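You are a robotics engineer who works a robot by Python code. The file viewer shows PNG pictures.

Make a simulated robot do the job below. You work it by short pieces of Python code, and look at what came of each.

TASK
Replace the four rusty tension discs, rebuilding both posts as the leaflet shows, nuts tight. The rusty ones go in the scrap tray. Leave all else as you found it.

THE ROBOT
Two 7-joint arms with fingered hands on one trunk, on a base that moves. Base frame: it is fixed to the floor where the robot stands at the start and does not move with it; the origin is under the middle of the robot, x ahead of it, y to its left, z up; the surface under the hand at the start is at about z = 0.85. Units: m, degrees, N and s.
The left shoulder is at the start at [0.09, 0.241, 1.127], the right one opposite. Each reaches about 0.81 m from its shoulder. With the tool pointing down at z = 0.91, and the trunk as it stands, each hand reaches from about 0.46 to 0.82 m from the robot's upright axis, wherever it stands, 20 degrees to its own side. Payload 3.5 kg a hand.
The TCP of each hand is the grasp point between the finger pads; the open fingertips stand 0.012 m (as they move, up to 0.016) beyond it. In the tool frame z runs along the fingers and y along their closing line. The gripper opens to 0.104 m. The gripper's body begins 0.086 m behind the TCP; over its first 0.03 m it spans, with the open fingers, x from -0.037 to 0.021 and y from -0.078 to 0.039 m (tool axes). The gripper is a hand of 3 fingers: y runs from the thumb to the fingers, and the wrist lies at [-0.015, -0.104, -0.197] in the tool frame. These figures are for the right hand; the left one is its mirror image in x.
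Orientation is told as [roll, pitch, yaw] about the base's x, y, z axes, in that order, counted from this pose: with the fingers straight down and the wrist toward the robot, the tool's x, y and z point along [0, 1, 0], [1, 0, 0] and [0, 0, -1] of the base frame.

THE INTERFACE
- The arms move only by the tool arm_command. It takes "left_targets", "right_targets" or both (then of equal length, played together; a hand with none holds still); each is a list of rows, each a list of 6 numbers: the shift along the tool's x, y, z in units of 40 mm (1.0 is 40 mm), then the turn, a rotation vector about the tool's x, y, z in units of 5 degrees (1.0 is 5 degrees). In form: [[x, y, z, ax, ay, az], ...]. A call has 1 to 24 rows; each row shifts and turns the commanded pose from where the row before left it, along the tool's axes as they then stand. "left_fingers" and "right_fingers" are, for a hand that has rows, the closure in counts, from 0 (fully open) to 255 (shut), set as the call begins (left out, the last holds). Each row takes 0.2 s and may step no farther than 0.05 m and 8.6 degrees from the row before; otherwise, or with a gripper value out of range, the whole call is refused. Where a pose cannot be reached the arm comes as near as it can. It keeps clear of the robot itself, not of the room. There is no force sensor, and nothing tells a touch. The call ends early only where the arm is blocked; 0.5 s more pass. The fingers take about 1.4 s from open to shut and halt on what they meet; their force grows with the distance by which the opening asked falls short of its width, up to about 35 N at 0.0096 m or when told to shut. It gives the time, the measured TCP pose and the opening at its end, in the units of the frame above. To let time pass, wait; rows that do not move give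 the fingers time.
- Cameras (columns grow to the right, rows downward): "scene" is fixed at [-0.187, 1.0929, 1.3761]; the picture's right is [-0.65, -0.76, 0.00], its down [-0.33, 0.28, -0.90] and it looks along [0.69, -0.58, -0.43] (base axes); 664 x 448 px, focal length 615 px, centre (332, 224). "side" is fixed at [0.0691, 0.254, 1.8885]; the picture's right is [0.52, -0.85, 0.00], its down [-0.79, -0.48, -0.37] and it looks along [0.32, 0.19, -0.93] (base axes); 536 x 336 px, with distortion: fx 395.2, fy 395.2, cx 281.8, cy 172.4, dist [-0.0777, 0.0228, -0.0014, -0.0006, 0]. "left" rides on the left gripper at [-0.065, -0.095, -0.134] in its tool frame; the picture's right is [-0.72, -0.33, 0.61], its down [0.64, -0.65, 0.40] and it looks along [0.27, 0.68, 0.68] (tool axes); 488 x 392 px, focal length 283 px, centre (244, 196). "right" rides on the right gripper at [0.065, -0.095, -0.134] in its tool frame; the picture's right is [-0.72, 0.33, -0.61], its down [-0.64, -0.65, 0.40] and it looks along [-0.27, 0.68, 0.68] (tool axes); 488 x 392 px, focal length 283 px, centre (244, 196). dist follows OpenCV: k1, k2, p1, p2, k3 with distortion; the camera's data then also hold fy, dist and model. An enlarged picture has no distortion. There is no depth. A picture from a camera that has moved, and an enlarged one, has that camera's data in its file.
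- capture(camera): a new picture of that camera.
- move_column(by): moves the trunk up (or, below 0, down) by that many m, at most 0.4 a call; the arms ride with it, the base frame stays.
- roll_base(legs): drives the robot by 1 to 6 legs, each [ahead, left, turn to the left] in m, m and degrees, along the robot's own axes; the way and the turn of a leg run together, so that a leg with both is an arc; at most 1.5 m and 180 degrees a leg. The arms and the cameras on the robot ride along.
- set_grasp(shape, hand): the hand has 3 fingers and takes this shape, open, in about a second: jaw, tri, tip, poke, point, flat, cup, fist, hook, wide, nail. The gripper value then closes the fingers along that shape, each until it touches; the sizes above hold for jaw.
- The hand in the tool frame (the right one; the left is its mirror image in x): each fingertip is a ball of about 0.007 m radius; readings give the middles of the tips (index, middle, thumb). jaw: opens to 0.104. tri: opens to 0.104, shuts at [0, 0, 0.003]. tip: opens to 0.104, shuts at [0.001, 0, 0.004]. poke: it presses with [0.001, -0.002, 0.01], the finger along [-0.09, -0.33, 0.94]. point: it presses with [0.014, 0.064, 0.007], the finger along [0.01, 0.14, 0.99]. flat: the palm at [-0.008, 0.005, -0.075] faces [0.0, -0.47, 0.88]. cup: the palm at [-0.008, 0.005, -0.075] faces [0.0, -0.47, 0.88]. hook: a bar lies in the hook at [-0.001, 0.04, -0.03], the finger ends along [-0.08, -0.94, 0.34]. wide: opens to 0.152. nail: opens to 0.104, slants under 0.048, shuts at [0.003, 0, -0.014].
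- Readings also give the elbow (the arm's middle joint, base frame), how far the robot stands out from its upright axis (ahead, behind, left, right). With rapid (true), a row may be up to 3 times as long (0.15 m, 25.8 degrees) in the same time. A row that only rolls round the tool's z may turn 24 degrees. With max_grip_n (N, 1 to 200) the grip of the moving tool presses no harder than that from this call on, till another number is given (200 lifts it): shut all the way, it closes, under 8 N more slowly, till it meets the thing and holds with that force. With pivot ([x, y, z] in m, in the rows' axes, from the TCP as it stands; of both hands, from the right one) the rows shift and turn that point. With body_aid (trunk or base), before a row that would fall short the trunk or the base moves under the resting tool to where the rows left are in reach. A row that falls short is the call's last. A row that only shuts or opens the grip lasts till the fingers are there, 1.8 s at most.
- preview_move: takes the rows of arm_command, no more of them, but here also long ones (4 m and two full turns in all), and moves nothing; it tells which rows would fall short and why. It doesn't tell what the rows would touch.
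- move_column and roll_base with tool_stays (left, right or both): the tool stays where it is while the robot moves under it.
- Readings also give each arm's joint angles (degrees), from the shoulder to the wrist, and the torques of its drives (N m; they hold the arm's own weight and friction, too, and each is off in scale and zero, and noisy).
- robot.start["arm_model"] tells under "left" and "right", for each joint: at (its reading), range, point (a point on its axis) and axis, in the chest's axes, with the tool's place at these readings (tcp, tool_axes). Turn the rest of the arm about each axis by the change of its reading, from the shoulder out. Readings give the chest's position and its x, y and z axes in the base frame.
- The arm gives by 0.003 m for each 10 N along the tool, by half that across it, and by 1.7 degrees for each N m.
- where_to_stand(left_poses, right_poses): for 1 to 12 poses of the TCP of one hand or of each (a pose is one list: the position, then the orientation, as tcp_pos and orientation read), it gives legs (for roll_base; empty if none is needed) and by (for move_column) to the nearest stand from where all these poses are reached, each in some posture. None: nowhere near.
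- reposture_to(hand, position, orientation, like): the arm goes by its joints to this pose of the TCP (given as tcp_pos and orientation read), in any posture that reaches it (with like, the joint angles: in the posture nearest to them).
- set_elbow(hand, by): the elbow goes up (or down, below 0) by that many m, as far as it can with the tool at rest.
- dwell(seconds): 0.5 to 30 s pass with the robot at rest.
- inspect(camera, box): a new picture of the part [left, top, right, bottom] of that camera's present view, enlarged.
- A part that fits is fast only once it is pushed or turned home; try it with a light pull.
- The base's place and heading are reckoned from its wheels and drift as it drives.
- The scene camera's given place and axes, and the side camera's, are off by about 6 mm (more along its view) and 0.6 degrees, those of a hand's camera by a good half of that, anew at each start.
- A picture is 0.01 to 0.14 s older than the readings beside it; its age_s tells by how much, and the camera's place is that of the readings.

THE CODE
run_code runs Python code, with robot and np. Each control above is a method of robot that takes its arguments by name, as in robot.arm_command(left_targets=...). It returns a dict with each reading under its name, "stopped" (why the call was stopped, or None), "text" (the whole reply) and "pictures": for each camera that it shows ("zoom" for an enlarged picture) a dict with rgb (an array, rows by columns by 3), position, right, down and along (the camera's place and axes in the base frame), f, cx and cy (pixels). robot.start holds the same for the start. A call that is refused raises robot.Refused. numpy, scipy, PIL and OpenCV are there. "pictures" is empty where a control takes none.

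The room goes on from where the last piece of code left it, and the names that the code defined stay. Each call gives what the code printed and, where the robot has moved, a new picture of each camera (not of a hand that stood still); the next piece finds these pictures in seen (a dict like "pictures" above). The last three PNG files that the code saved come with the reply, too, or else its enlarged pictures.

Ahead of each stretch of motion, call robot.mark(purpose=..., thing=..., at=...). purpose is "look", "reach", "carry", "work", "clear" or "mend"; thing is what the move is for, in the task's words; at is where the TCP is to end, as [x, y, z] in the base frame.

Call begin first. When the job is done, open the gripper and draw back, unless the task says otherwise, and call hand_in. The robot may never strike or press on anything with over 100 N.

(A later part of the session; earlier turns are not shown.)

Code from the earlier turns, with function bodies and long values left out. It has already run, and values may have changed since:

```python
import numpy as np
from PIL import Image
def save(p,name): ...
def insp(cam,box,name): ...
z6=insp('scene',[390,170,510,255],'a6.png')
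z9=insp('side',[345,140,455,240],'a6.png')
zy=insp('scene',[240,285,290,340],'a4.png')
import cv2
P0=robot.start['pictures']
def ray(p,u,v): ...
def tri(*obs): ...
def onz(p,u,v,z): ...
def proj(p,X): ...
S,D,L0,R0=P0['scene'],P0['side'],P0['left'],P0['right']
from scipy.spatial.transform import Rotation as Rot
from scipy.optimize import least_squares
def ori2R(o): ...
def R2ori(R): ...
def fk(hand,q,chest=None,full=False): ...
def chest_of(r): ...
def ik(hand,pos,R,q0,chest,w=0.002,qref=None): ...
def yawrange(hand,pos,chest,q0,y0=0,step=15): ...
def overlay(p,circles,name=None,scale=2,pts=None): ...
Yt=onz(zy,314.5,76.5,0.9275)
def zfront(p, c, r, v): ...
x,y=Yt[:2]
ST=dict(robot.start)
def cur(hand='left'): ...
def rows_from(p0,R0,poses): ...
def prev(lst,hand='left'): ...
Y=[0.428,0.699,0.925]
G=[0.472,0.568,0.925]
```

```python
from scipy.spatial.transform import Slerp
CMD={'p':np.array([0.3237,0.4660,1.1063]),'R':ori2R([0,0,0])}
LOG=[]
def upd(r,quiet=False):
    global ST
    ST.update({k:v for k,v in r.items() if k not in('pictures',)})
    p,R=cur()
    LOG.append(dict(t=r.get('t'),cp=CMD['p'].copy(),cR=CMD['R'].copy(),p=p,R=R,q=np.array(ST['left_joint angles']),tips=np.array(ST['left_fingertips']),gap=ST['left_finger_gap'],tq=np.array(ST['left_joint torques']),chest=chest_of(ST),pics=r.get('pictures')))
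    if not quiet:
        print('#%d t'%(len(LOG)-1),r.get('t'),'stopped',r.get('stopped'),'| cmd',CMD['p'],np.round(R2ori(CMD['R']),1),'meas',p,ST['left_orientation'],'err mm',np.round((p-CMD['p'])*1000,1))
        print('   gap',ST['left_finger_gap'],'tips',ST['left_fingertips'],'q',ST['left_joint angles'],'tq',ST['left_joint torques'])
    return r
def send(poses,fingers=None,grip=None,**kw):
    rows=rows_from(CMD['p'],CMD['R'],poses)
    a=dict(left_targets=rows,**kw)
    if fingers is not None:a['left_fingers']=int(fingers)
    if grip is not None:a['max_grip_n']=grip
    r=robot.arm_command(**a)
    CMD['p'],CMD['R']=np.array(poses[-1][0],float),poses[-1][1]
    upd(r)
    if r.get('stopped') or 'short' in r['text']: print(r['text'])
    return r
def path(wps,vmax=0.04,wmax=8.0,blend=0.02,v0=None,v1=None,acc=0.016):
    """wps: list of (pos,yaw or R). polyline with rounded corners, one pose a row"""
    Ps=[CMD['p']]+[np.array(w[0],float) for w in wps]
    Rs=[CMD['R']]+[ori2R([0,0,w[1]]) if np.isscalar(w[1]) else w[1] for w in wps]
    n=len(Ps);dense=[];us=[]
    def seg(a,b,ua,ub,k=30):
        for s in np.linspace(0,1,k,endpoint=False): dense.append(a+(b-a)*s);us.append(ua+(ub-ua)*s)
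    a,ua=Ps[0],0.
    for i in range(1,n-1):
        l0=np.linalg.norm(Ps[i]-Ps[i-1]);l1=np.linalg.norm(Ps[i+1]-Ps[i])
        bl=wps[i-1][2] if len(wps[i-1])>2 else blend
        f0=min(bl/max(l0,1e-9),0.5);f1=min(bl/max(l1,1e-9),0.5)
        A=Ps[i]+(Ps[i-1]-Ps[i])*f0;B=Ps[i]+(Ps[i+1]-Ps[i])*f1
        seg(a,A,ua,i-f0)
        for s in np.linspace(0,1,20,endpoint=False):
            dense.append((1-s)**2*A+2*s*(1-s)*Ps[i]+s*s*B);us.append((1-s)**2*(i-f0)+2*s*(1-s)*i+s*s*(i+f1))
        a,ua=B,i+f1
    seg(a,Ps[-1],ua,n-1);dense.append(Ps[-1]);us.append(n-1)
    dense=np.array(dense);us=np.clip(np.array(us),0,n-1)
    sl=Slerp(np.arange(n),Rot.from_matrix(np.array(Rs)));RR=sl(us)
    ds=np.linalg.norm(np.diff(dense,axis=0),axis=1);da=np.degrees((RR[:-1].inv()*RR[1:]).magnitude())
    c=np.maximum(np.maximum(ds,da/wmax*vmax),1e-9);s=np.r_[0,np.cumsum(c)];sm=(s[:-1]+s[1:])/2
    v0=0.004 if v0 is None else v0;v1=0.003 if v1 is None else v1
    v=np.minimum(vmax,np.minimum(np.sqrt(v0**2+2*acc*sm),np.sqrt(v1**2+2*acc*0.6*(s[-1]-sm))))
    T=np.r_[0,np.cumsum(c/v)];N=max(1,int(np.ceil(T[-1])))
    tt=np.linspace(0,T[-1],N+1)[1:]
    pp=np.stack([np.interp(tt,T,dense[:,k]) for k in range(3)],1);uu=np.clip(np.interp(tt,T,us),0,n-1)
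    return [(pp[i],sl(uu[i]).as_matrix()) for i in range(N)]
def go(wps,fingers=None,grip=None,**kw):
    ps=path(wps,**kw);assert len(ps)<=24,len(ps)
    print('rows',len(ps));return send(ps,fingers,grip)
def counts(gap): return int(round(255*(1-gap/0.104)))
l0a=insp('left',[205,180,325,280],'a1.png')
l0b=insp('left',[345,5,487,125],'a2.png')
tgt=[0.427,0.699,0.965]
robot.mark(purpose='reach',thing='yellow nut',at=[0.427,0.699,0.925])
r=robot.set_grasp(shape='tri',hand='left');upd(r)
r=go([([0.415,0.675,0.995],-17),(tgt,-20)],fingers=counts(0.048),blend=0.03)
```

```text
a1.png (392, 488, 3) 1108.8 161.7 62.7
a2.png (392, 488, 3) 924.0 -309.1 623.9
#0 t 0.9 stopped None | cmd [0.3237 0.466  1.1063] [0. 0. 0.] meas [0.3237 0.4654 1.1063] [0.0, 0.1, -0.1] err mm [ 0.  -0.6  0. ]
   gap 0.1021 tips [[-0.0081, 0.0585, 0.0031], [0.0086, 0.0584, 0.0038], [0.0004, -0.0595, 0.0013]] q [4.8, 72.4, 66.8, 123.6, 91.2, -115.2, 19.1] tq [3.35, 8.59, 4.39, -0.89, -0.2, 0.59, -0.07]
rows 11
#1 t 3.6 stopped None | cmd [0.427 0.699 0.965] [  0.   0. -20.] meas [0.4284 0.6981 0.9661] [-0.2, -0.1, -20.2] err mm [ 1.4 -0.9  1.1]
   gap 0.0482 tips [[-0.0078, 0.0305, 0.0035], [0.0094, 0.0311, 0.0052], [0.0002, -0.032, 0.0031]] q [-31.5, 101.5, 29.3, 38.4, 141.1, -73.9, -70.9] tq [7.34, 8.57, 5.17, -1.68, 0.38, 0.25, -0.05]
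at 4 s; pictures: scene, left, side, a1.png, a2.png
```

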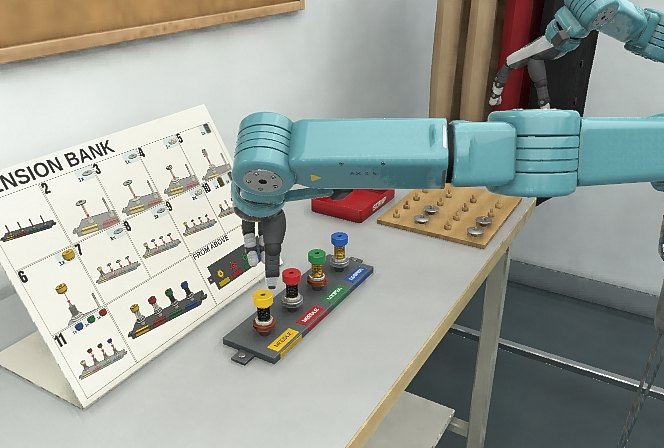

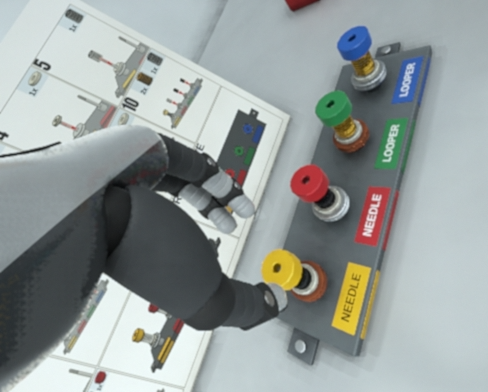

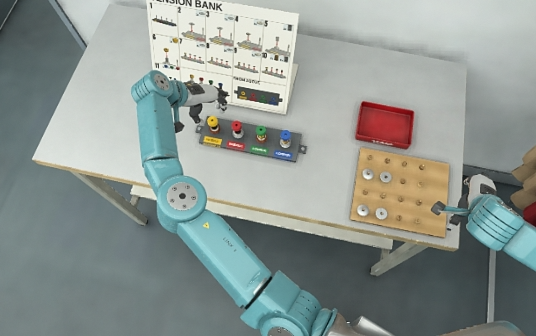

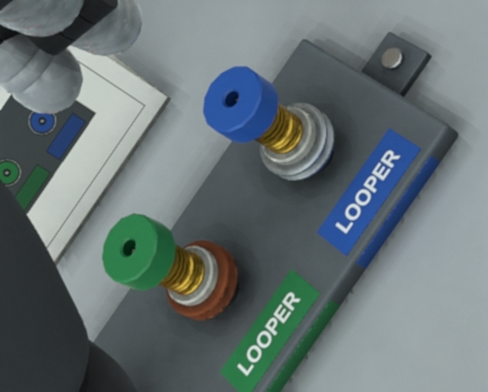

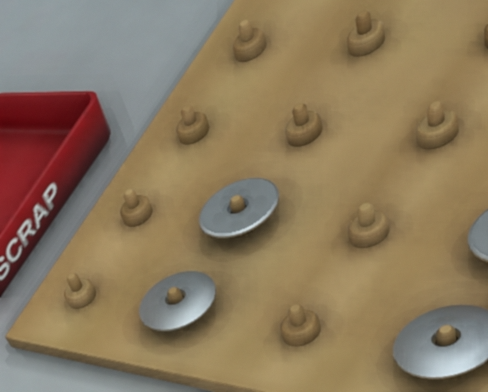

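```python
l1a=insp('left',[245,215,405,375],'a1.png')
l1b=insp('left',[280,15,440,175],'a2.png')
d1a=insp('side',[188,108,312,170],'a3.png')
```

```text
a1.png (392, 488, 3) 693.0 45.5 -46.6
a2.png (392, 488, 3) 693.0 -40.2 443.5
a3.png (332, 536, 3) 1700.2 405.7 310.0
at 4 s; pictures: a1.png, a2.png, a3.png
```

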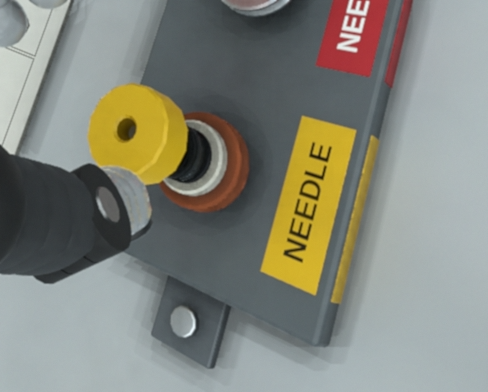

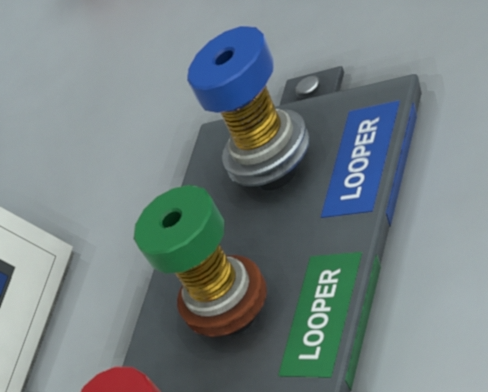

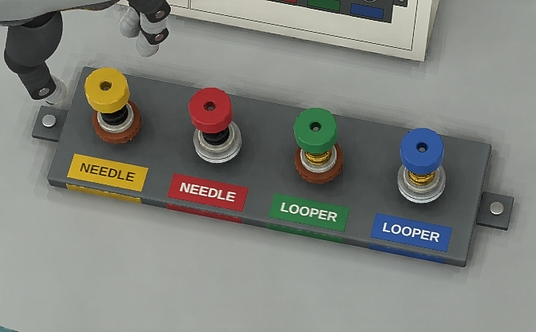

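```python
s1a=insp('scene',[215,245,325,320],'a4.png')
s1b=insp('scene',[215,285,345,372],'a5.png')
s1c=insp('scene',[270,228,400,315],'a6.png')
print(ST['chest position'],ST['chest axes'])
```

```text
a4.png (448, 664, 3) 3676.2 702.3 -125.4
a5.png (448, 664, 3) 3143.5 597.6 -309.8
a6.png (448, 664, 3) 3143.5 316.7 -18.6
[0.069, -0.0002, 1.1327] [[0.9809, 0.0, -0.1945], [0.0, 1.0, 0.0], [0.1945, 0.0, 0.9809]]
at 4 s; pictures: a4.png, a5.png, a6.png
```

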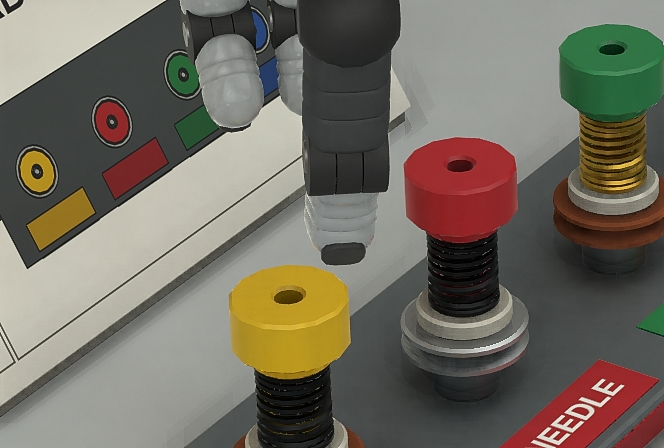

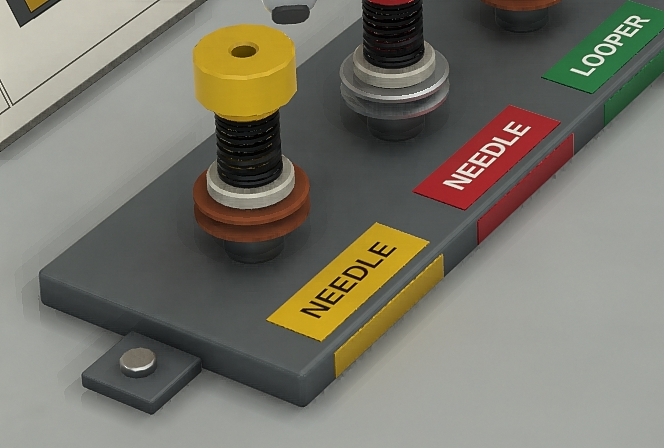

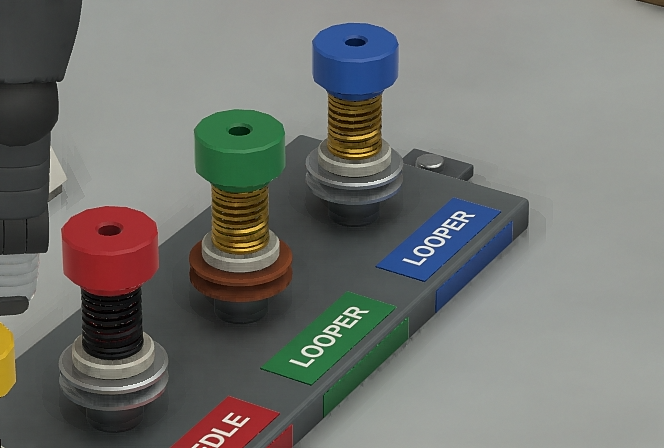

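```python
from scipy.ndimage import map_coordinates, gaussian_filter
# observations: (picture, camera name, stop index, feature name, u, v)
OBS=[]
def add(p,cam,stop,d):
    for k,uv in d.items(): OBS.append((p,cam,stop,k,np.array(uv,float)+0.5))
def lab(i,c): return {('L',i,j):uv for j,uv in enumerate(c) if uv is not None}
add(s1b,'scene',None,{**lab(0,[(267,319),(376,222),(429,242),(320,341)]),**lab(1,[(414,189),(508,105),(559,121),(467,208)]),('N',0):(242.5,50),('B',0):(138,359)})
add(s1c,'scene',None,{**lab(2,[(261,367),(346,291),(396,307),(311,385)]),**lab(3,[(376,265),(453,197),(501,211),(426,281)]),('N',1):(110,229),('N',2):(239.5,129.5),('N',3):(356,40.5),('B',1):(429,160)})
add(d1a,'side',None,{**lab(0,[(74,154),(148,168),(142,191),(67,177)]),**lab(1,[(174,174),(248,189),(243,212),(168,197)]),**lab(2,[(275,194),(349,208),(345,232),(270,218)]),**lab(3,[(376,213),(451,227),(448,251),(372,237)]),('N',0):(106,85),('N',1):(209,106),('N',2):(315,127),('N',3):(421,147),('B',0):(48,120),('B',1):(497,208)})
add(l1a,'left',1,{**lab(0,[(261,271),(302,116),(356,129),(316,295)]),**lab(1,[(317,66),None,None,(370,76)]),('N',0):(127,128),('B',0):(182,321)})
add(l1b,'left',1,{**lab(2,[(279,376),(310,256),(361,253),(333,377)]),**lab(3,[(321,216),(349,111),(399,101),(373,211)]),('N',2):(172,217),('N',3):(224,55),('B',1):(307,83)})
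add(l0a,'left',0,{**lab(3,[(317,233),(389,129),(420,148),(348,254)]),**lab(2,[None,(292,271),(321,292),None]),('N',2):(128,247),('N',3):(231,98),('B',1):(391,57)})
# pegs (row from the back, column from the left)
add(z6,'scene',None,{('P',0,0):(51,206),('P',0,1):(105,161),('P',0,2):(155,119),('P',0,3):(203,78),('P',1,0):(184,236),('P',1,1):(235,189),('P',1,2):(283,145),('P',1,3):(328,103),('P',2,0):(322,269),('P',2,1):(370,219),('P',2,2):(414,173),('P',2,3):(457,130),('P',3,0):(467,300),('P',3,1):(511,249),('P',3,2):(552,201),('P',3,3):(590,157)})
add(z9,'side',None,{('P',1,0):(160,109),('P',1,1):(218,120),('P',3,0):(144,228),('P',3,1):(205,240)})
add(l0b,'left',0,{('P',0,0):(72,277),('P',0,1):(130,192),('P',0,2):(188,110),('P',0,3):(246,23),('P',1,0):(174,292),('P',1,1):(236,199),('P',1,2):(300,108),('P',2,0):(297,308),('P',2,1):(367,208),('P',2,2):(436,106),('P',3,0):(445,330)})
def camR(p): return np.array([p['right'],p['down'],p['along']]).T
def corr(p,e):
    q=dict(p);R=camR(p);q['position']=np.array(p['position'])+R@e[:3]
    R2=R@Rot.from_rotvec(e[3:]).as_matrix();q['right'],q['down'],q['along']=R2.T
    return q
def wcorr(p,e):
    q=dict(p);R2=Rot.from_rotvec(e[3:]).as_matrix()@camR(p);q['position']=np.array(p['position'])+e[:3];q['right'],q['down'],q['along']=R2.T
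    return q
M0=dict(x=0.427,y=0.699,h=np.radians(19),zp=0.864,sp=0.07,lb=0.033,lw=0.052,lh=0.018,zn=0.9275,ab=0.05,zb=0.861,px=0.582,py=0.277,ph=np.radians(19),pz=0.881,pa=0.05,pb=0.054)
def bank(M,a,b,z):
    c,s=np.cos(M['h']),np.sin(M['h']);return np.array([M['x']+a*s+b*c,M['y']-a*c+b*s,z])
def feat(M,k):
    if k[0]=='L':
        sa,sb=[(-1,1),(1,1),(1,-1),(-1,-1)][k[2]];return bank(M,k[1]*M['sp']+sa*M['lw']/2,-M['lb']+sb*M['lh']/2,M['zp'])
    if k[0]=='N': return bank(M,k[1]*M['sp'],0,M['zn'])
    if k[0]=='B': return bank(M,-M['ab'] if k[1]==0 else 3*M['sp']+M['ab'],0,M['zb'])
    if k[0]=='P':
        c,s=np.cos(M['ph']),np.sin(M['ph']);a=k[2]*M['pa'];b=-k[1]*M['pb'];return np.array([M['px']+a*s+b*c,M['py']-a*c+b*s,M['pz']])
def solveBA(verbose=True):
    global M,E,ES
    keys=list(M0);cams=['scene','side','left'];stops=sorted({o[2] for o in OBS if o[2] is not None})
    groups={}
    for o in OBS: groups.setdefault(id(o[0]),[]).append(o)
    def unpack(x):
        M=dict(zip(keys,x[:len(keys)]));i=len(keys)
        E={c:x[i+6*j:i+6*j+6] for j,c in enumerate(cams)};i+=18
        ES={s:x[i+6*j:i+6*j+6] for j,s in enumerate(stops)}
        return M,E,ES
    def f(x,split=False):
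        M,E,ES=unpack(x);r=[];per=[]
        for g in groups.values():
            p,cam,stop=g[0][:3];q=corr(p,E[cam])
            if stop is not None:q=wcorr(q,ES[stop])
            uv=proj(q,np.array([feat(M,o[3]) for o in g]));w=np.array([2.0 if o[3][0]=='P' else (1.5 if o[3][0] in'NB' else 0.8) for o in g])[:,None]
            d=uv-np.array([o[4] for o in g]);r.append((d/w).ravel());per.append((cam,stop,round(float(np.sqrt((d**2).mean())),2)))
        for c in cams:
            k=0.55 if c=='left' else 1;r.append(E[c]/(k*np.array([.003,.003,.005,.006,.006,.006])))
        for s in stops:r.append(ES[s]/np.array([.0005]*3+[.0015]*3))
        r.append([(M['sp']-0.07)/0.0005])
        return per if split else np.concatenate(r)
    x0=np.r_[[M0[k] for k in keys],np.zeros(18+6*len(stops))]
    s=least_squares(f,x0,x_scale=0.001,loss='soft_l1',f_scale=2)
    M,E,ES=unpack(s.x);sd=np.sqrt(np.diag(np.linalg.inv(s.jac.T@s.jac)))
    if verbose:
        print({k:(round(float(M[k]),4),round(float(sd[i]),4)) for i,k in enumerate(keys)});print(f(s.x,True))
        for c in cams:print(c,np.round(E[c][:3]*1000,1),np.round(np.degrees(E[c][3:]),2))
        for k in stops:print(k,np.round(ES[k][:3]*1000,1),np.round(np.degrees(ES[k][3:]),2))
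solveBA()
def C(p,cam,stop=None):
    q=corr(p,E[cam]);return wcorr(q,ES[stop]) if stop in ES else q
tp,tR=cur();tips=tp+(tR@np.array(ST['left_fingertips']).T).T
def ovballs(p,cs,name,r=0.007,scale=2):
    im=cv2.resize(np.asarray(p['rgb']).astype('uint8'),None,fx=scale,fy=scale,interpolation=cv2.INTER_CUBIC).copy()
    for X in cs:
        u,v=proj(p,X);d=(X-p['position'])@np.array(p['along']);cv2.circle(im,(int(u*scale),int(v*scale)),int(r*p['f']/d*scale),(255,0,255),1)
    Image.fromarray(im).save(name)
ovballs(C(s1a,'scene'),tips,'a1.png')
l1c=robot.inspect(camera='left',box=[185,170,325,320])['pictures']['zoom']
ovballs(C(l1c,'left',1),tips,'a2.png')
ovballs(C(d1a,'side'),tips,'a3.png')
```

```text
{'x': (0.4324, 0.0018), 'y': (0.7025, 0.0015), 'h': (0.3401, 0.0024), 'zp': (0.8623, 0.0022), 'sp': (0.0702, 0.0002), 'lb': (0.032, 0.0002), 'lw': (0.0517, 0.0002), 'lh': (0.0178, 0.0001), 'zn': (0.9256, 0.0021), 'ab': (0.0522, 0.0003), 'zb': (0.8578, 0.0023), 'px': (0.594, 0.0022), 'py': (0.2758, 0.0018), 'ph': (0.3481, 0.0038), 'pz': (0.8768, 0.0024), 'pa': (0.0501, 0.0003), 'pb': (0.054, 0.0002)}
[('scene', None, 0.92), ('scene', None, 0.63), ('side', None, 0.73), ('left', 1, 0.75), ('left', 1, 0.77), ('left', 0, 0.87), ('scene', None, 0.51), ('side', None, 0.65), ('left', 0, 0.77)]
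scene [-2.3 -0.9  3.3] [-0.04 -0.32 -0.21]
side [ 0.1 -0.9 -9.3] [ 0.11  0.09 -0.19]
left [0.8 0.3 1.3] [-0.26  0.18  0.11]
0 [-0.   0.1 -0.1] [0.03 0.02 0.04]
1 [-0.1 -0.2  0. ] [-0.01  0.05 -0.04]
at 4 s; pictures: a1.png, a2.png, a3.png
```

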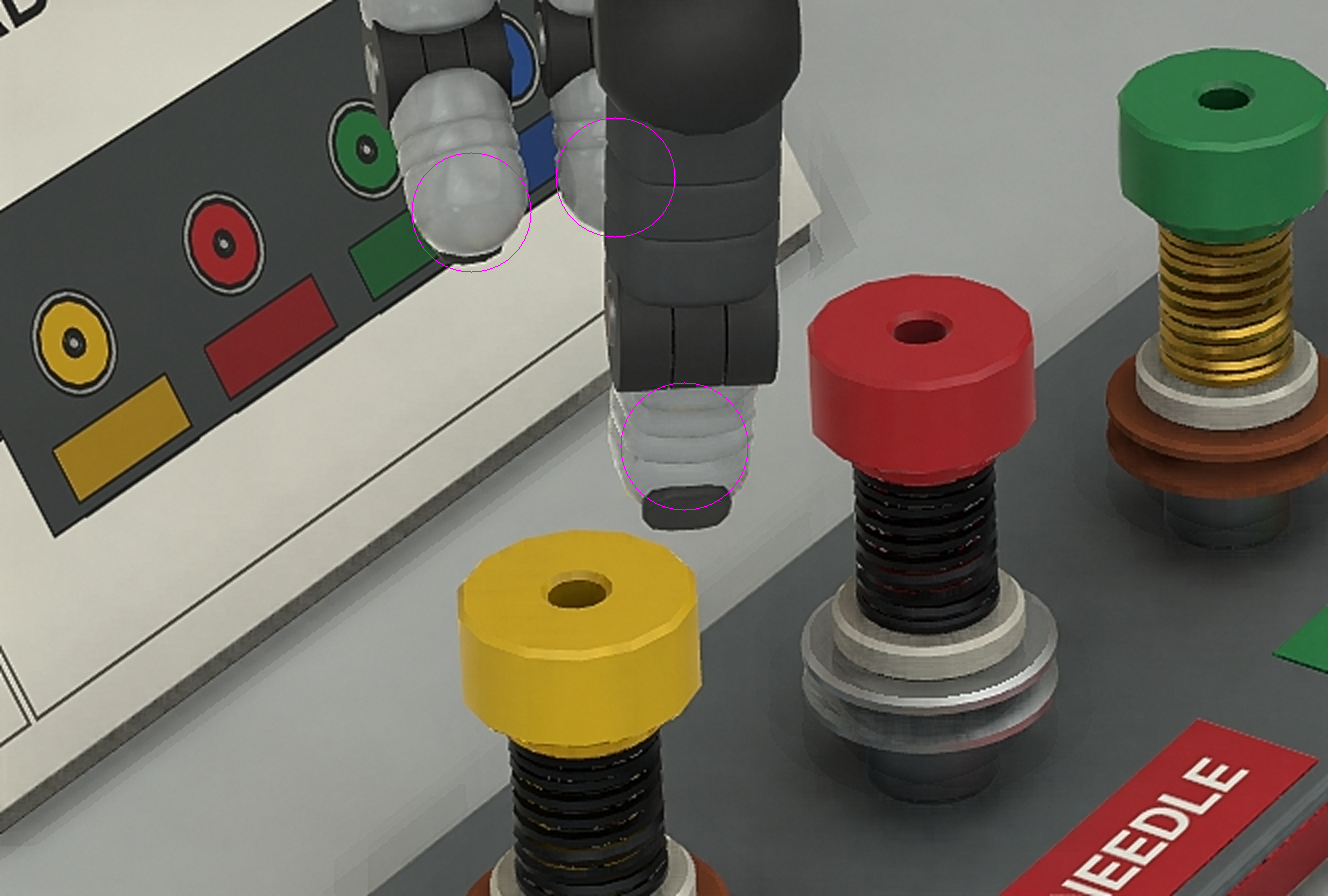

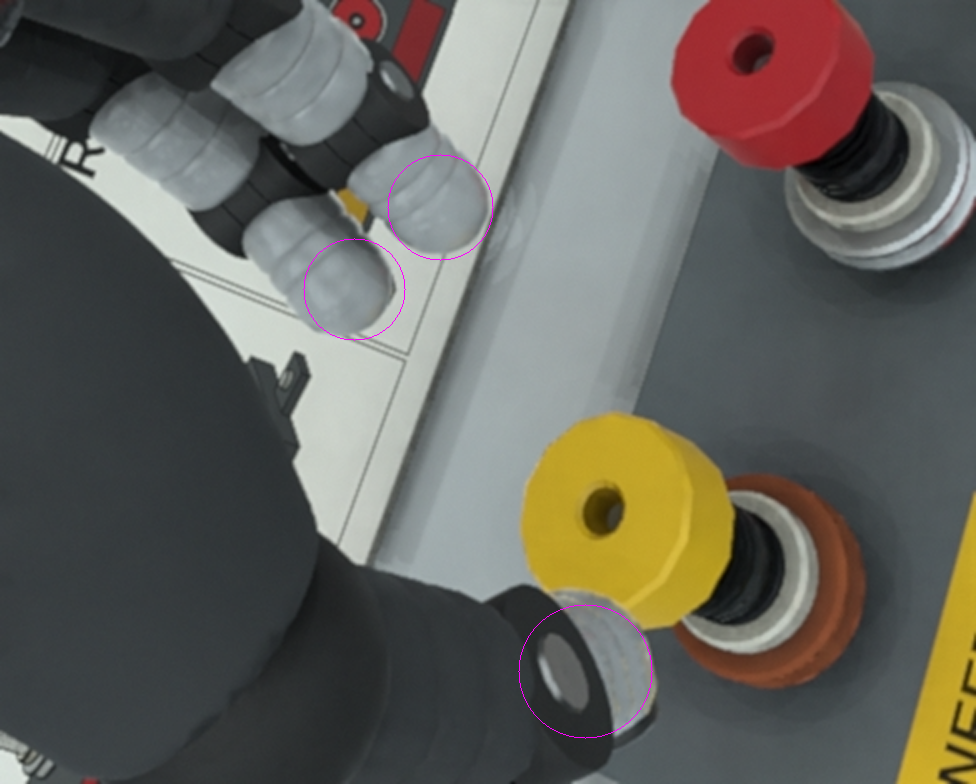

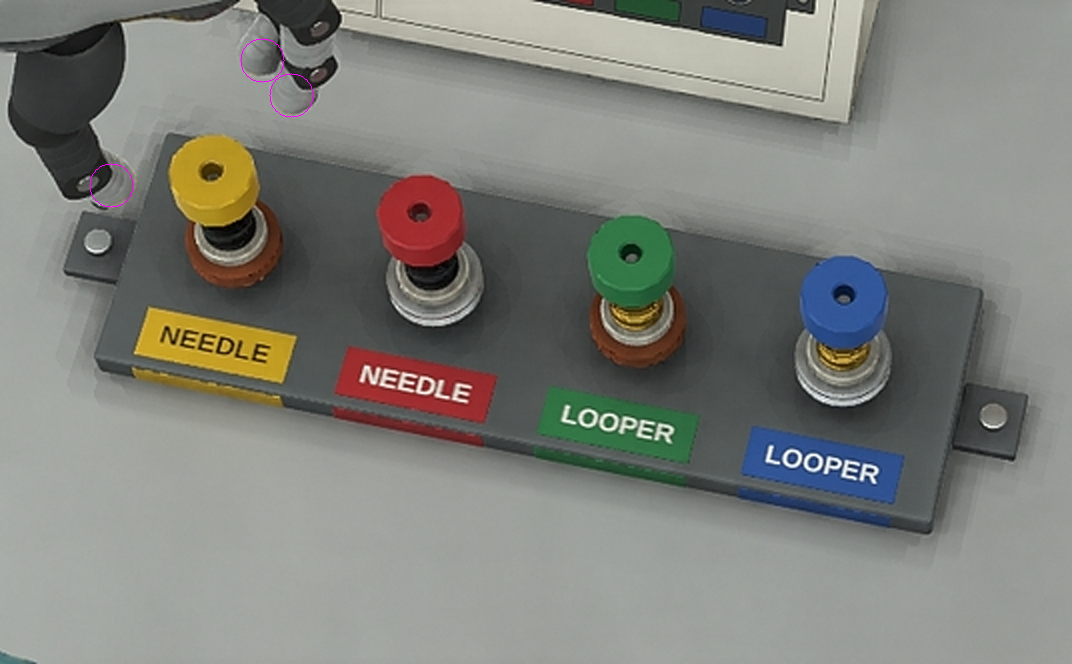

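```python
BIAS=np.array([0.0013,-0.0008,0.0010])
def zoom(cam,X,half,name=None):
    base=S if cam=='scene' else (D if cam=='side' else LOG[-1]['pics']['left'] if LOG[-1]['pics'] and 'left' in LOG[-1]['pics'] else robot.capture(camera='left')['pictures']['left']) if cam!='right' else robot.capture(camera='right')['pictures']['right']
    q=corr(base,E[cam]) if cam in E else base
    u,v=proj(q,X);H,W=base['rgb'].shape[:2];hw=half;hh=half*H/W
    u=np.clip(u,hw,W-hw);v=np.clip(v,hh,H-hh)
    p=robot.inspect(camera=cam,box=[int(round(u-hw)),int(round(v-hh)),int(round(u+hw)),int(round(v+hh))])['pictures']['zoom']
    if name:save(p,name)
    return p
r=go([(np.array([0.4315,0.7022,0.9235])-BIAS,-20)],vmax=0.015)
tp,tR=cur();tips=tp+(tR@np.array(ST['left_fingertips']).T).T
s2=zoom('scene',tp-[0,0,0.01],55);l2=zoom('left',tp-[0,0,0.005],75)
ovballs(C(s2,'scene'),tips,'a1.png');ovballs(C(l2,'left'),tips,'a2.png')
```

```text
rows 4
#2 t 4.9 stopped None | cmd [0.4302 0.703  0.9225] [  0.   0. -20.] meas [0.4302 0.7029 0.9247] [-0.3, -0.1, -20.2] err mm [ 0.  -0.1  2.2]
   gap 0.0482 tips [[-0.0078, 0.0305, 0.0035], [0.0094, 0.0311, 0.0052], [0.0002, -0.032, 0.0031]] q [-44.5, 102.2, 31.4, 36.1, 150.9, -69.7, -76.7] tq [6.91, 7.14, 5.14, -3.44, 0.49, 0.08, -0.12]
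at 5 s; pictures: scene, left, side, a1.png, a2.png
```

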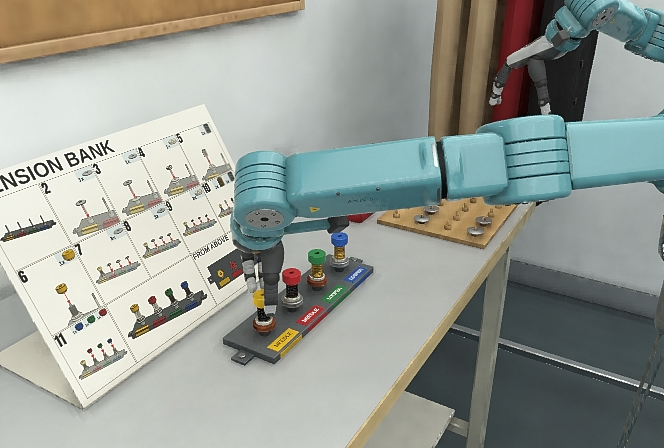

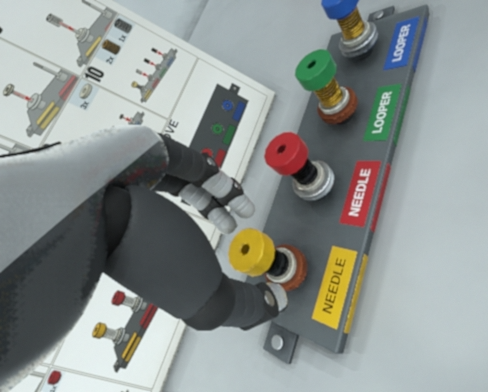

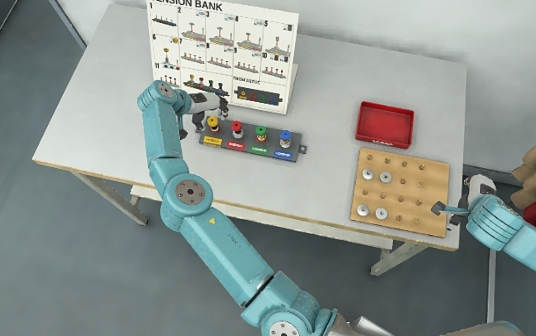

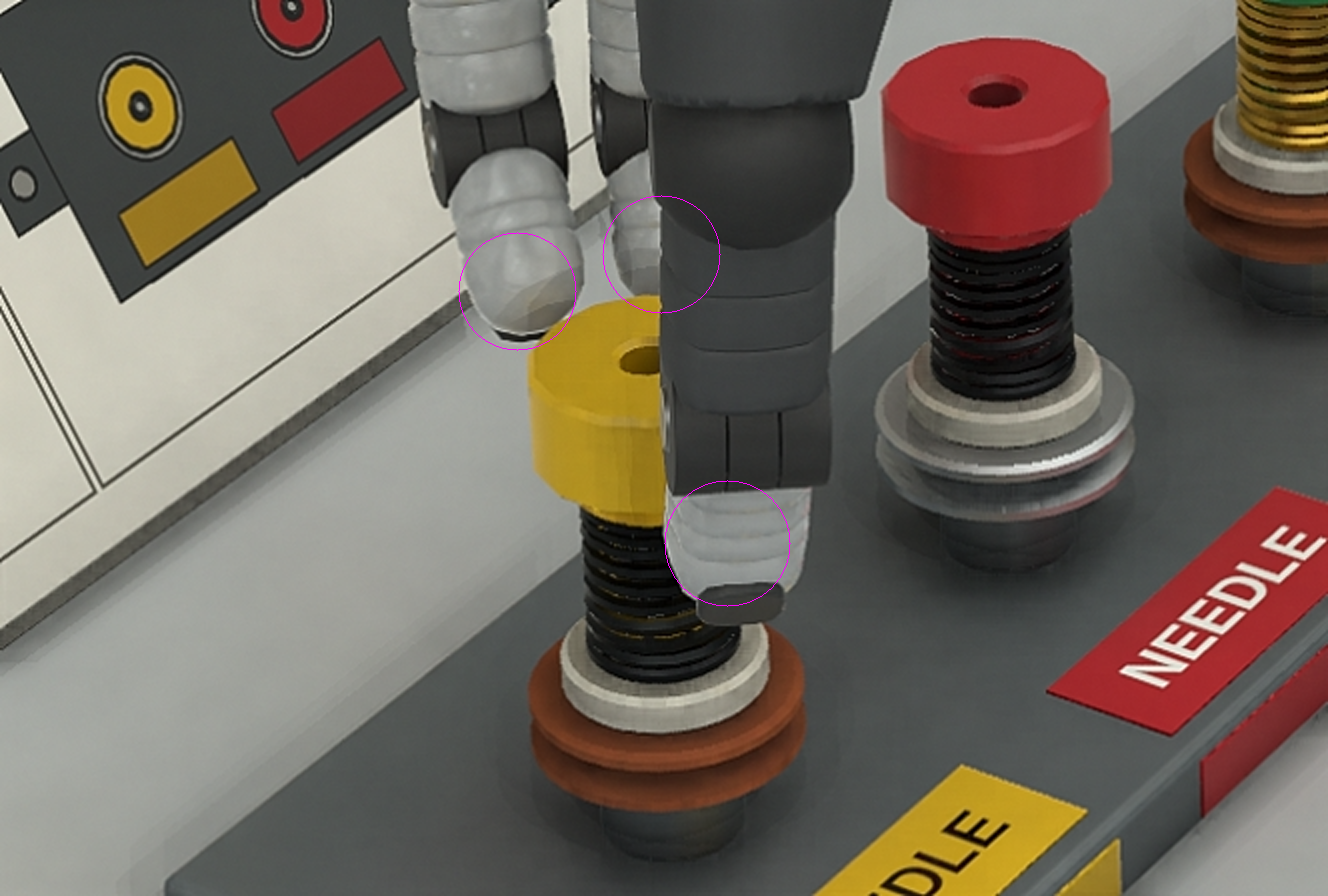

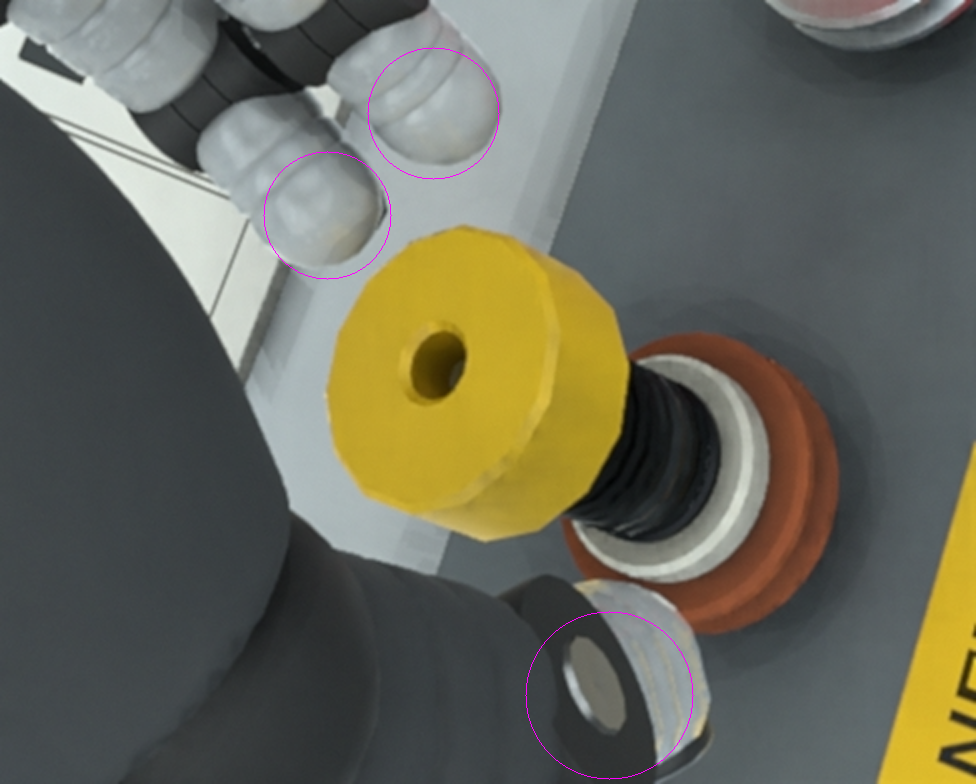

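```python
def labcorners(p,q,i,rad=None,dbg=None):
    """p picture, q corrected camera; sub-pixel corners of label i from edge lines"""
    im=np.asarray(p['rgb']).astype(float)
    ims=np.stack([gaussian_filter(im[...,k],0.8) for k in range(3)],-1)
    f=[ims[...,0]+ims[...,1]-2*ims[...,2], ims[...,0]-ims[...,1], ims[...,1]-ims[...,0], ims[...,2]-ims[...,0]][i]
    H,W=f.shape
    X=np.array([feat(M,('L',i,j)) for j in range(4)])
    if np.any((X-q['position'])@q['along']<0.03): return {}
    uv=proj(q,X)-0.5;c=uv.mean(0);dep=(X.mean(0)-q['position'])@q['along'];ppm=q['f']/dep*0.001
    rad=max(4,1.8*ppm) if rad is None else rad
    lines=[]
    for j in range(4):
        a,b=uv[j],uv[(j+1)%4];t=(b-a)/np.linalg.norm(b-a);n=np.array([t[1],-t[0]])
        if n@(a-c)<0:n=-n
        pts=[];ss=np.arange(-rad,rad+.01,0.25);N=24
        for s in np.linspace(0.12,0.88,N):
            P=a+(b-a)*s+ss[:,None]*n
            if P.min()<1 or P[:,0].max()>W-2 or P[:,1].max()>H-2:continue
            v=map_coordinates(f,[P[:,1],P[:,0]],order=1);g=-np.gradient(v);k=np.argmax(g)
            if k<4 or k>len(ss)-5:continue
            lo,hi=max(0,k-10),min(len(ss),k+11)
            if v[lo]-v[hi-1]<[110,60,35,45][i]:continue
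            w=np.clip(g[lo:hi]-0.3*g[k],0,None);pts.append(a+(b-a)*s+n*(ss[lo:hi]@w/w.sum()))
        if len(pts)<N*0.7:lines.append(None);continue
        pts=np.array(pts);m=pts.mean(0);nn=np.linalg.svd(pts-m)[2][1]
        lines.append((nn,nn@m) if np.std((pts-m)@nn)<0.6 and abs(nn@n)>0.997 else None)
    out={}
    for j in range(4):
        l1,l2=lines[j-1],lines[j]
        if l1 is None or l2 is None:continue
        out[('L',i,j)]=np.linalg.solve(np.array([l1[0],l2[0]]),[l1[1],l2[1]])
    return out
def autolabels(stop,cam='left'):
    n=0
    base=robot.capture(camera=cam)['pictures'][cam] if cam=='left' else P0[cam]
    for i in range(4):
        X=np.array([feat(M,('L',i,j)) for j in range(4)]);q=C(base,cam)
        if np.any((X-q['position'])@q['along']<0.03):continue
        uv=proj(q,X);H,W=base['rgb'].shape[:2]
        if uv.min()<2 or uv[:,0].max()>W-2 or uv[:,1].max()>H-2:continue
        lo=np.maximum(uv.min(0)-14,0);hi=np.minimum(uv.max(0)+14,[W,H])
        p=robot.inspect(camera=cam,box=[int(lo[0]),int(lo[1]),int(hi[0]),int(hi[1])])['pictures']['zoom']
        d=labcorners(p,C(p,cam),i)
        if d:add(p,cam,stop,d);n+=len(d)
    return n
# replace hand-picked label corners by sub-pixel ones
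old=OBS[:];OBS[:]=[o for o in old if o[3][0]!='L']
for p,cam,stop in[(s1b,'scene',None),(s1c,'scene',None),(d1a,'side',None),(l1a,'left',1),(l1b,'left',1),(l0a,'left',0)]:
    n=0
    for i in range(4):
        d=labcorners(p,C(p,cam,stop),i);add(p,cam,stop,d);n+=len(d)
    print(cam,stop,n)
print(autolabels(2));add(l2,'left',2,{('N',0):(216.5,181.5)})
solveBA()
save(l2,'a1.png')
```

```text
scene None 10
scene None 8
side None 16
left 1 4
left 1 8
left 0 6
16
{'x': (0.4324, 0.0017), 'y': (0.703, 0.0014), 'h': (0.339, 0.0024), 'zp': (0.8623, 0.0021), 'sp': (0.0702, 0.0002), 'lb': (0.0318, 0.0002), 'lw': (0.0522, 0.0002), 'lh': (0.0181, 0.0001), 'zn': (0.9258, 0.002), 'ab': (0.0522, 0.0003), 'zb': (0.8579, 0.0021), 'px': (0.5941, 0.0021), 'py': (0.2759, 0.0017), 'ph': (0.3474, 0.0038), 'pz': (0.8764, 0.0022), 'pa': (0.0501, 0.0003), 'pb': (0.054, 0.0002)}
[('scene', None, 0.32), ('scene', None, 0.4), ('side', None, 0.3), ('left', 1, 0.53), ('left', 1, 0.33), ('left', 0, 0.19), ('scene', None, 0.53), ('side', None, 0.35), ('left', 0, 0.77), ('left', 2, 0.19), ('left', 2, 0.1), ('left', 2, 0.14), ('left', 2, 0.23), ('left', 2, 0.64)]
scene [-2.8 -0.6  3.2] [-0.03 -0.31 -0.14]
side [ 0.8 -0.6 -9.7] [ 0.12  0.06 -0.23]
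left [0.9 0.2 0.8] [-0.31  0.16  0.23]
0 [ 0.   0.1 -0.1] [-0.02 -0.01  0.11]
1 [ 0.  0. -0.] [-0.    0.02  0.  ]
2 [-0.1 -0.2  0. ] [ 0.07  0.03 -0.13]
at 5 s; pictures: a1.png
```

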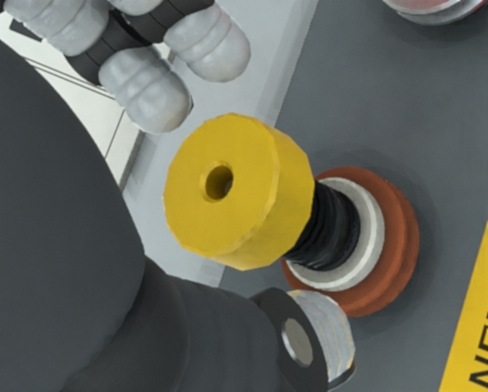

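```python
def camtool(p,tp,tR): return tR.T@(np.array(p['position'])-tp),np.degrees(Rot.from_matrix(tR.T@camR(p)).as_rotvec())
print('start',camtool(L0,np.array(robot.start['left_tcp_pos']),ori2R(robot.start['left_orientation'])))
print('l0a',camtool(l0a,np.array(robot.start['left_tcp_pos']),ori2R(robot.start['left_orientation'])))
for i,ps in[(1,[LOG[1]['pics']['left'],l1a,l1c]),(2,[LOG[2]['pics']['left'],l2,seen['left'],OBS[-2][0]])]:
    for p in ps:print(i,p['position'],camtool(p,LOG[i]['p'],LOG[i]['R']),camtool(p,LOG[i]['cp'],LOG[i]['cR']))
for l in LOG:print(fk('left',l['q'],l['chest'])[0],l['p'],l['cp'])
r=robot.capture(camera='left');print(r['text'])
```

```text
start (array([-0.0663, -0.094 , -0.1345]), array([ -38.9135,  -48.0088, -134.3499]))
l0a (array([-0.0663, -0.094 , -0.1345]), array([ -38.9135,  -48.0088, -134.3499]))
Traceback (most recent call last):
  File "code20", line 5, in <module>
    for i,ps in[(1,[LOG[1]['pics']['left'],l1a,l1c]),(2,[LOG[2]['pics']['left'],l2,seen['left'],OBS[-2][0]])]:
                    ~~~~~~~~~~~~~~^^^^^^^^
KeyError: 'left'
at 5 s; pictures: none, as the robot has not moved
```

```python
print(LOG[1]['pics'].keys(),seen.keys())
for i,ps in[(1,[l1a,l1c]),(2,[l2,OBS[-2][0]]+([seen['left']] if 'left' in seen else []))]:
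    for p in ps:print(i,p['position'],camtool(p,LOG[i]['p'],LOG[i]['R']),camtool(p,LOG[i]['cp'],LOG[i]['cR']))
for l in LOG:print(fk('left',l['q'],l['chest'])[0],l['p'],l['cp'])
r=robot.capture(camera='left');print(r['text'])
```

```text
dict_keys([]) dict_keys(['scene', 'right', 'left', 'side'])
1 [0.3172 0.671  1.1004] (array([-0.0643, -0.0948, -0.1342]), array([ -38.8067,  -48.0257, -134.3136])) (array([-0.0639, -0.0936, -0.1354]), array([ -38.5103,  -48.266 , -134.2131]))
1 [0.3172 0.671  1.1004] (array([-0.0643, -0.0948, -0.1342]), array([ -38.8067,  -48.0257, -134.3136])) (array([-0.0639, -0.0936, -0.1354]), array([ -38.5103,  -48.266 , -134.2131]))
2 [0.3195 0.6744 1.0581] (array([-0.0657, -0.0938, -0.1332]), array([ -38.9003,  -47.9863, -134.5142])) (array([-0.0647, -0.0942, -0.1356]), array([ -38.4911,  -48.2699, -134.4662]))
2 [0.3195 0.6744 1.0581] (array([-0.0657, -0.0938, -0.1332]), array([ -38.9003,  -47.9863, -134.5142])) (array([-0.0647, -0.0942, -0.1356]), array([ -38.4911,  -48.2699, -134.4662]))
2 [0.3195 0.6744 1.0581] (array([-0.0657, -0.0938, -0.1332]), array([ -38.9003,  -47.9863, -134.5142])) (array([-0.0647, -0.0942, -0.1356]), array([ -38.4911,  -48.2699, -134.4662]))
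[0.3236 0.4664 1.1064] [0.3237 0.4654 1.1063] [0.3237 0.466  1.1063]
[0.4276 0.6986 0.9678] [0.4284 0.6981 0.9661] [0.427 0.699 0.965]
[0.4295 0.7018 0.9256] [0.4302 0.7029 0.9247] [0.4302 0.703  0.9225]
taken
at 5 s; pictures: none, as the robot has not moved
```

```python
CT_p=np.array([-0.0650,-0.0946,-0.1340]);CT_R=Rot.from_rotvec(np.radians([-38.87,-48.0,-134.38])).as_matrix()
def pose_from(p):
    R=camR(p);U,_,Vt=np.linalg.svd(R);R=U@Vt
    tR=R@CT_R.T;return np.array(p['position'])-tR@CT_p,tR
def truepose(show=True):
    p=robot.capture(camera='left')['pictures']['left'];tp,tR=pose_from(p)
    LOG[-1]['cam']=p;LOG[-1]['tp']=tp;LOG[-1]['tR']=tR
    if show:print('   true',tp,np.round(R2ori(tR),2),'true-cmd mm',np.round((tp-CMD['p'])*1000,1))
    return tp,tR
def zoom(cam,X,half,name=None):
    base=P0[cam] if cam in('scene','side') else robot.capture(camera=cam)['pictures'][cam]
    q=corr(base,E[cam]) if cam in E else base
    u,v=proj(q,X);H,W=base['rgb'].shape[:2];hw=half;hh=half*H/W
    u=np.clip(u,hw,W-hw);v=np.clip(v,hh,H-hh)
    p=robot.inspect(camera=cam,box=[int(round(u-hw)),int(round(v-hh)),int(round(u+hw)),int(round(v+hh))])['pictures']['zoom']
    if name:save(p,name)
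    return p
print(pose_from(L0)[0],R2ori(pose_from(L0)[1]));print(pose_from(l1a)[0],R2ori(pose_from(l1a)[1]))
tp,tR=truepose()
print('nut top in tool',tR.T@(feat(M,('N',0))-tp))
tips=tp+(tR@np.array(ST['left_fingertips']).T).T
ovballs(C(s2,'scene'),tips,'a1.png');ovballs(C(l2,'left'),tips,'a2.png')
```

```text
[0.3243 0.4643 1.1069] [ 0.0355  0.0811 -0.1072]
[0.4285 0.6986 0.9663] [ -0.2161  -0.1051 -20.2827]
   true [0.4306 0.7022 0.9239] [ -0.34  -0.09 -20.07] true-cmd mm [ 0.4 -0.8  1.4]
nut top in tool [ 0.0014  0.0014 -0.0019]
at 5 s; pictures: a1.png, a2.png
```

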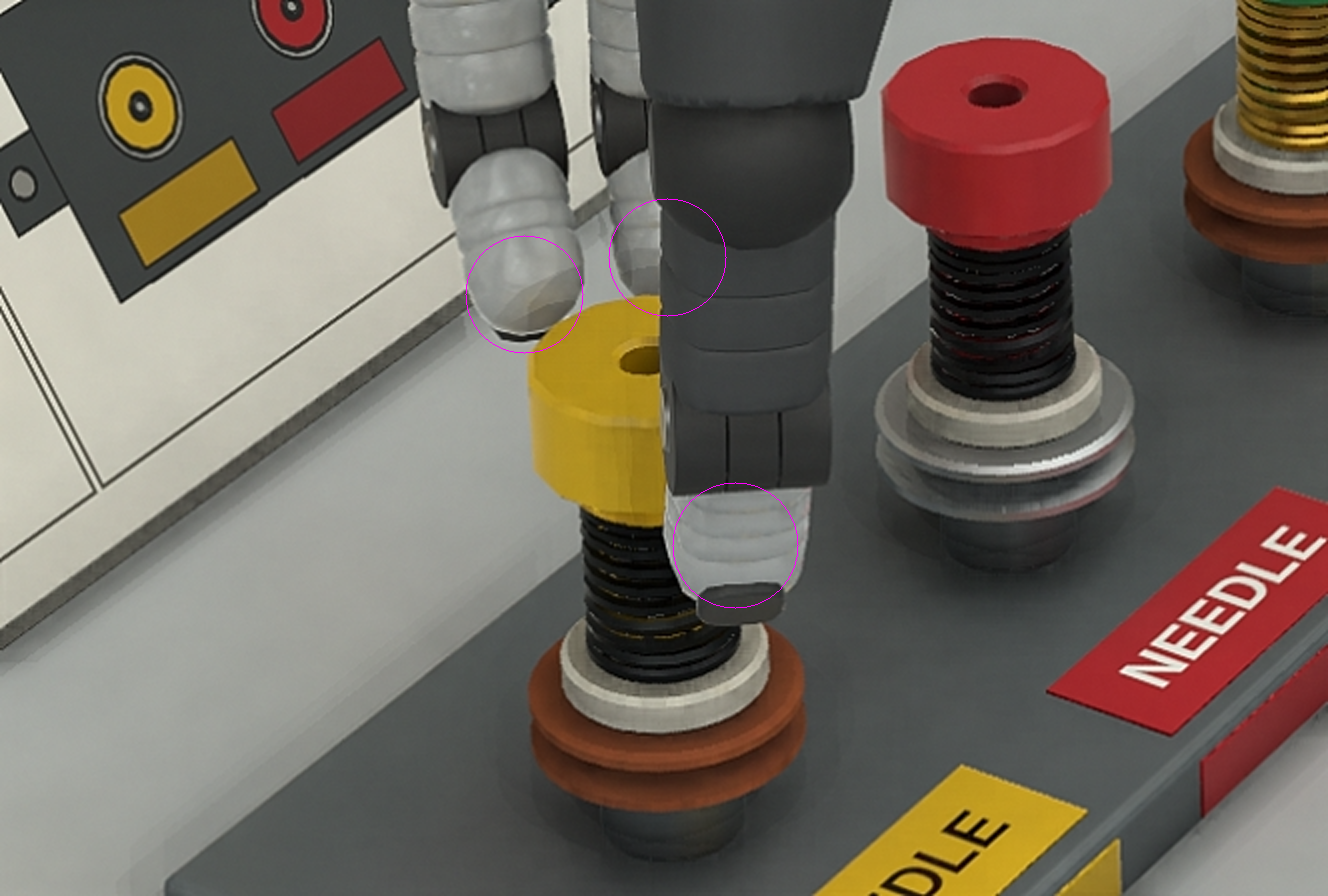

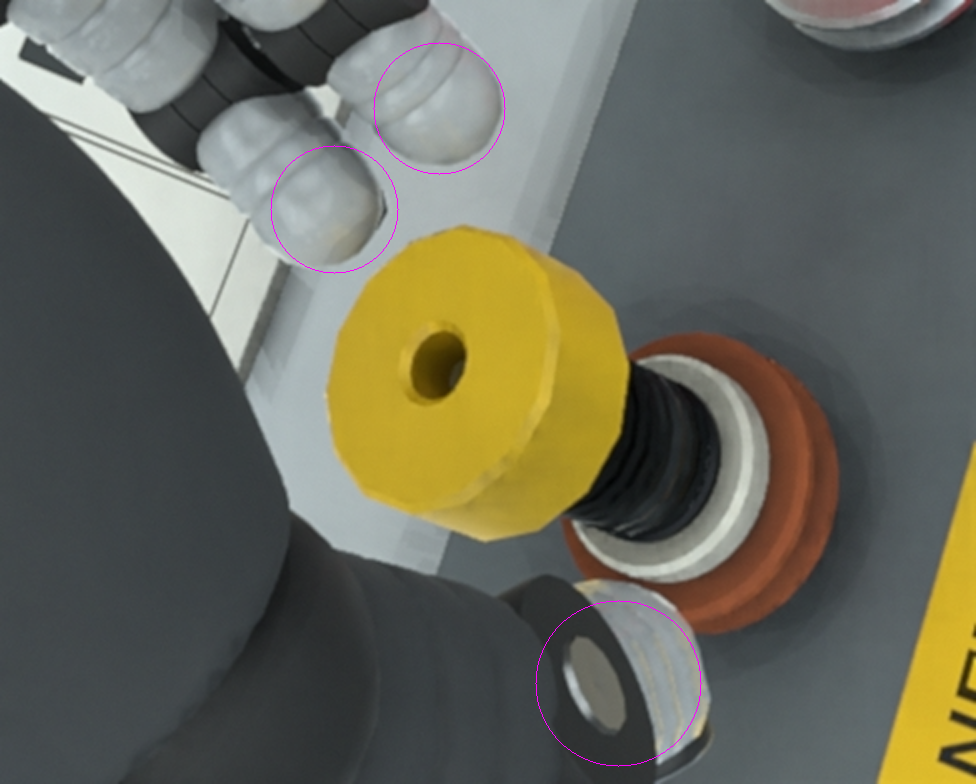

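```python
robot.mark(purpose='work',thing='yellow nut',at=[0.4319,0.7028,0.9232])
p=CMD['p']+[0.0012,0.0006,-0.0007]
r=send([(p,CMD['R'])]*4,fingers=255,grip=30)
tp,tR=truepose();print('nut top in tool',tR.T@(feat(M,('N',0))-tp))
s3=zoom('scene',tp-[0,0,0.01],55,'a1.png');l3=zoom('left',tp-[0,0,0.005],75,'a2.png')
```

```text
#3 t 6.2 stopped None | cmd [0.4314 0.7036 0.9218] [  0.   0. -20.] meas [0.4325 0.7017 0.9229] [-0.3, -0.1, -20.2] err mm [ 1.1 -1.9  1.1]
   gap 0.0221 tips [[-0.0088, 0.0192, 0.0041], [0.0091, 0.018, 0.0034], [0.0004, -0.0199, 0.003]] q [-47.2, 103.2, 32.1, 34.2, 153.2, -70.2, -77.8] tq [7.51, 5.74, 4.37, -3.65, 0.26, -0.08, -0.05]
   true [0.434  0.7032 0.9233] [ -0.25  -0.12 -20.2 ] true-cmd mm [ 2.6 -0.4  1.5]
nut top in tool [-0.0008 -0.0014 -0.0024]
at 6 s; pictures: scene, left, side, a1.png, a2.png
```

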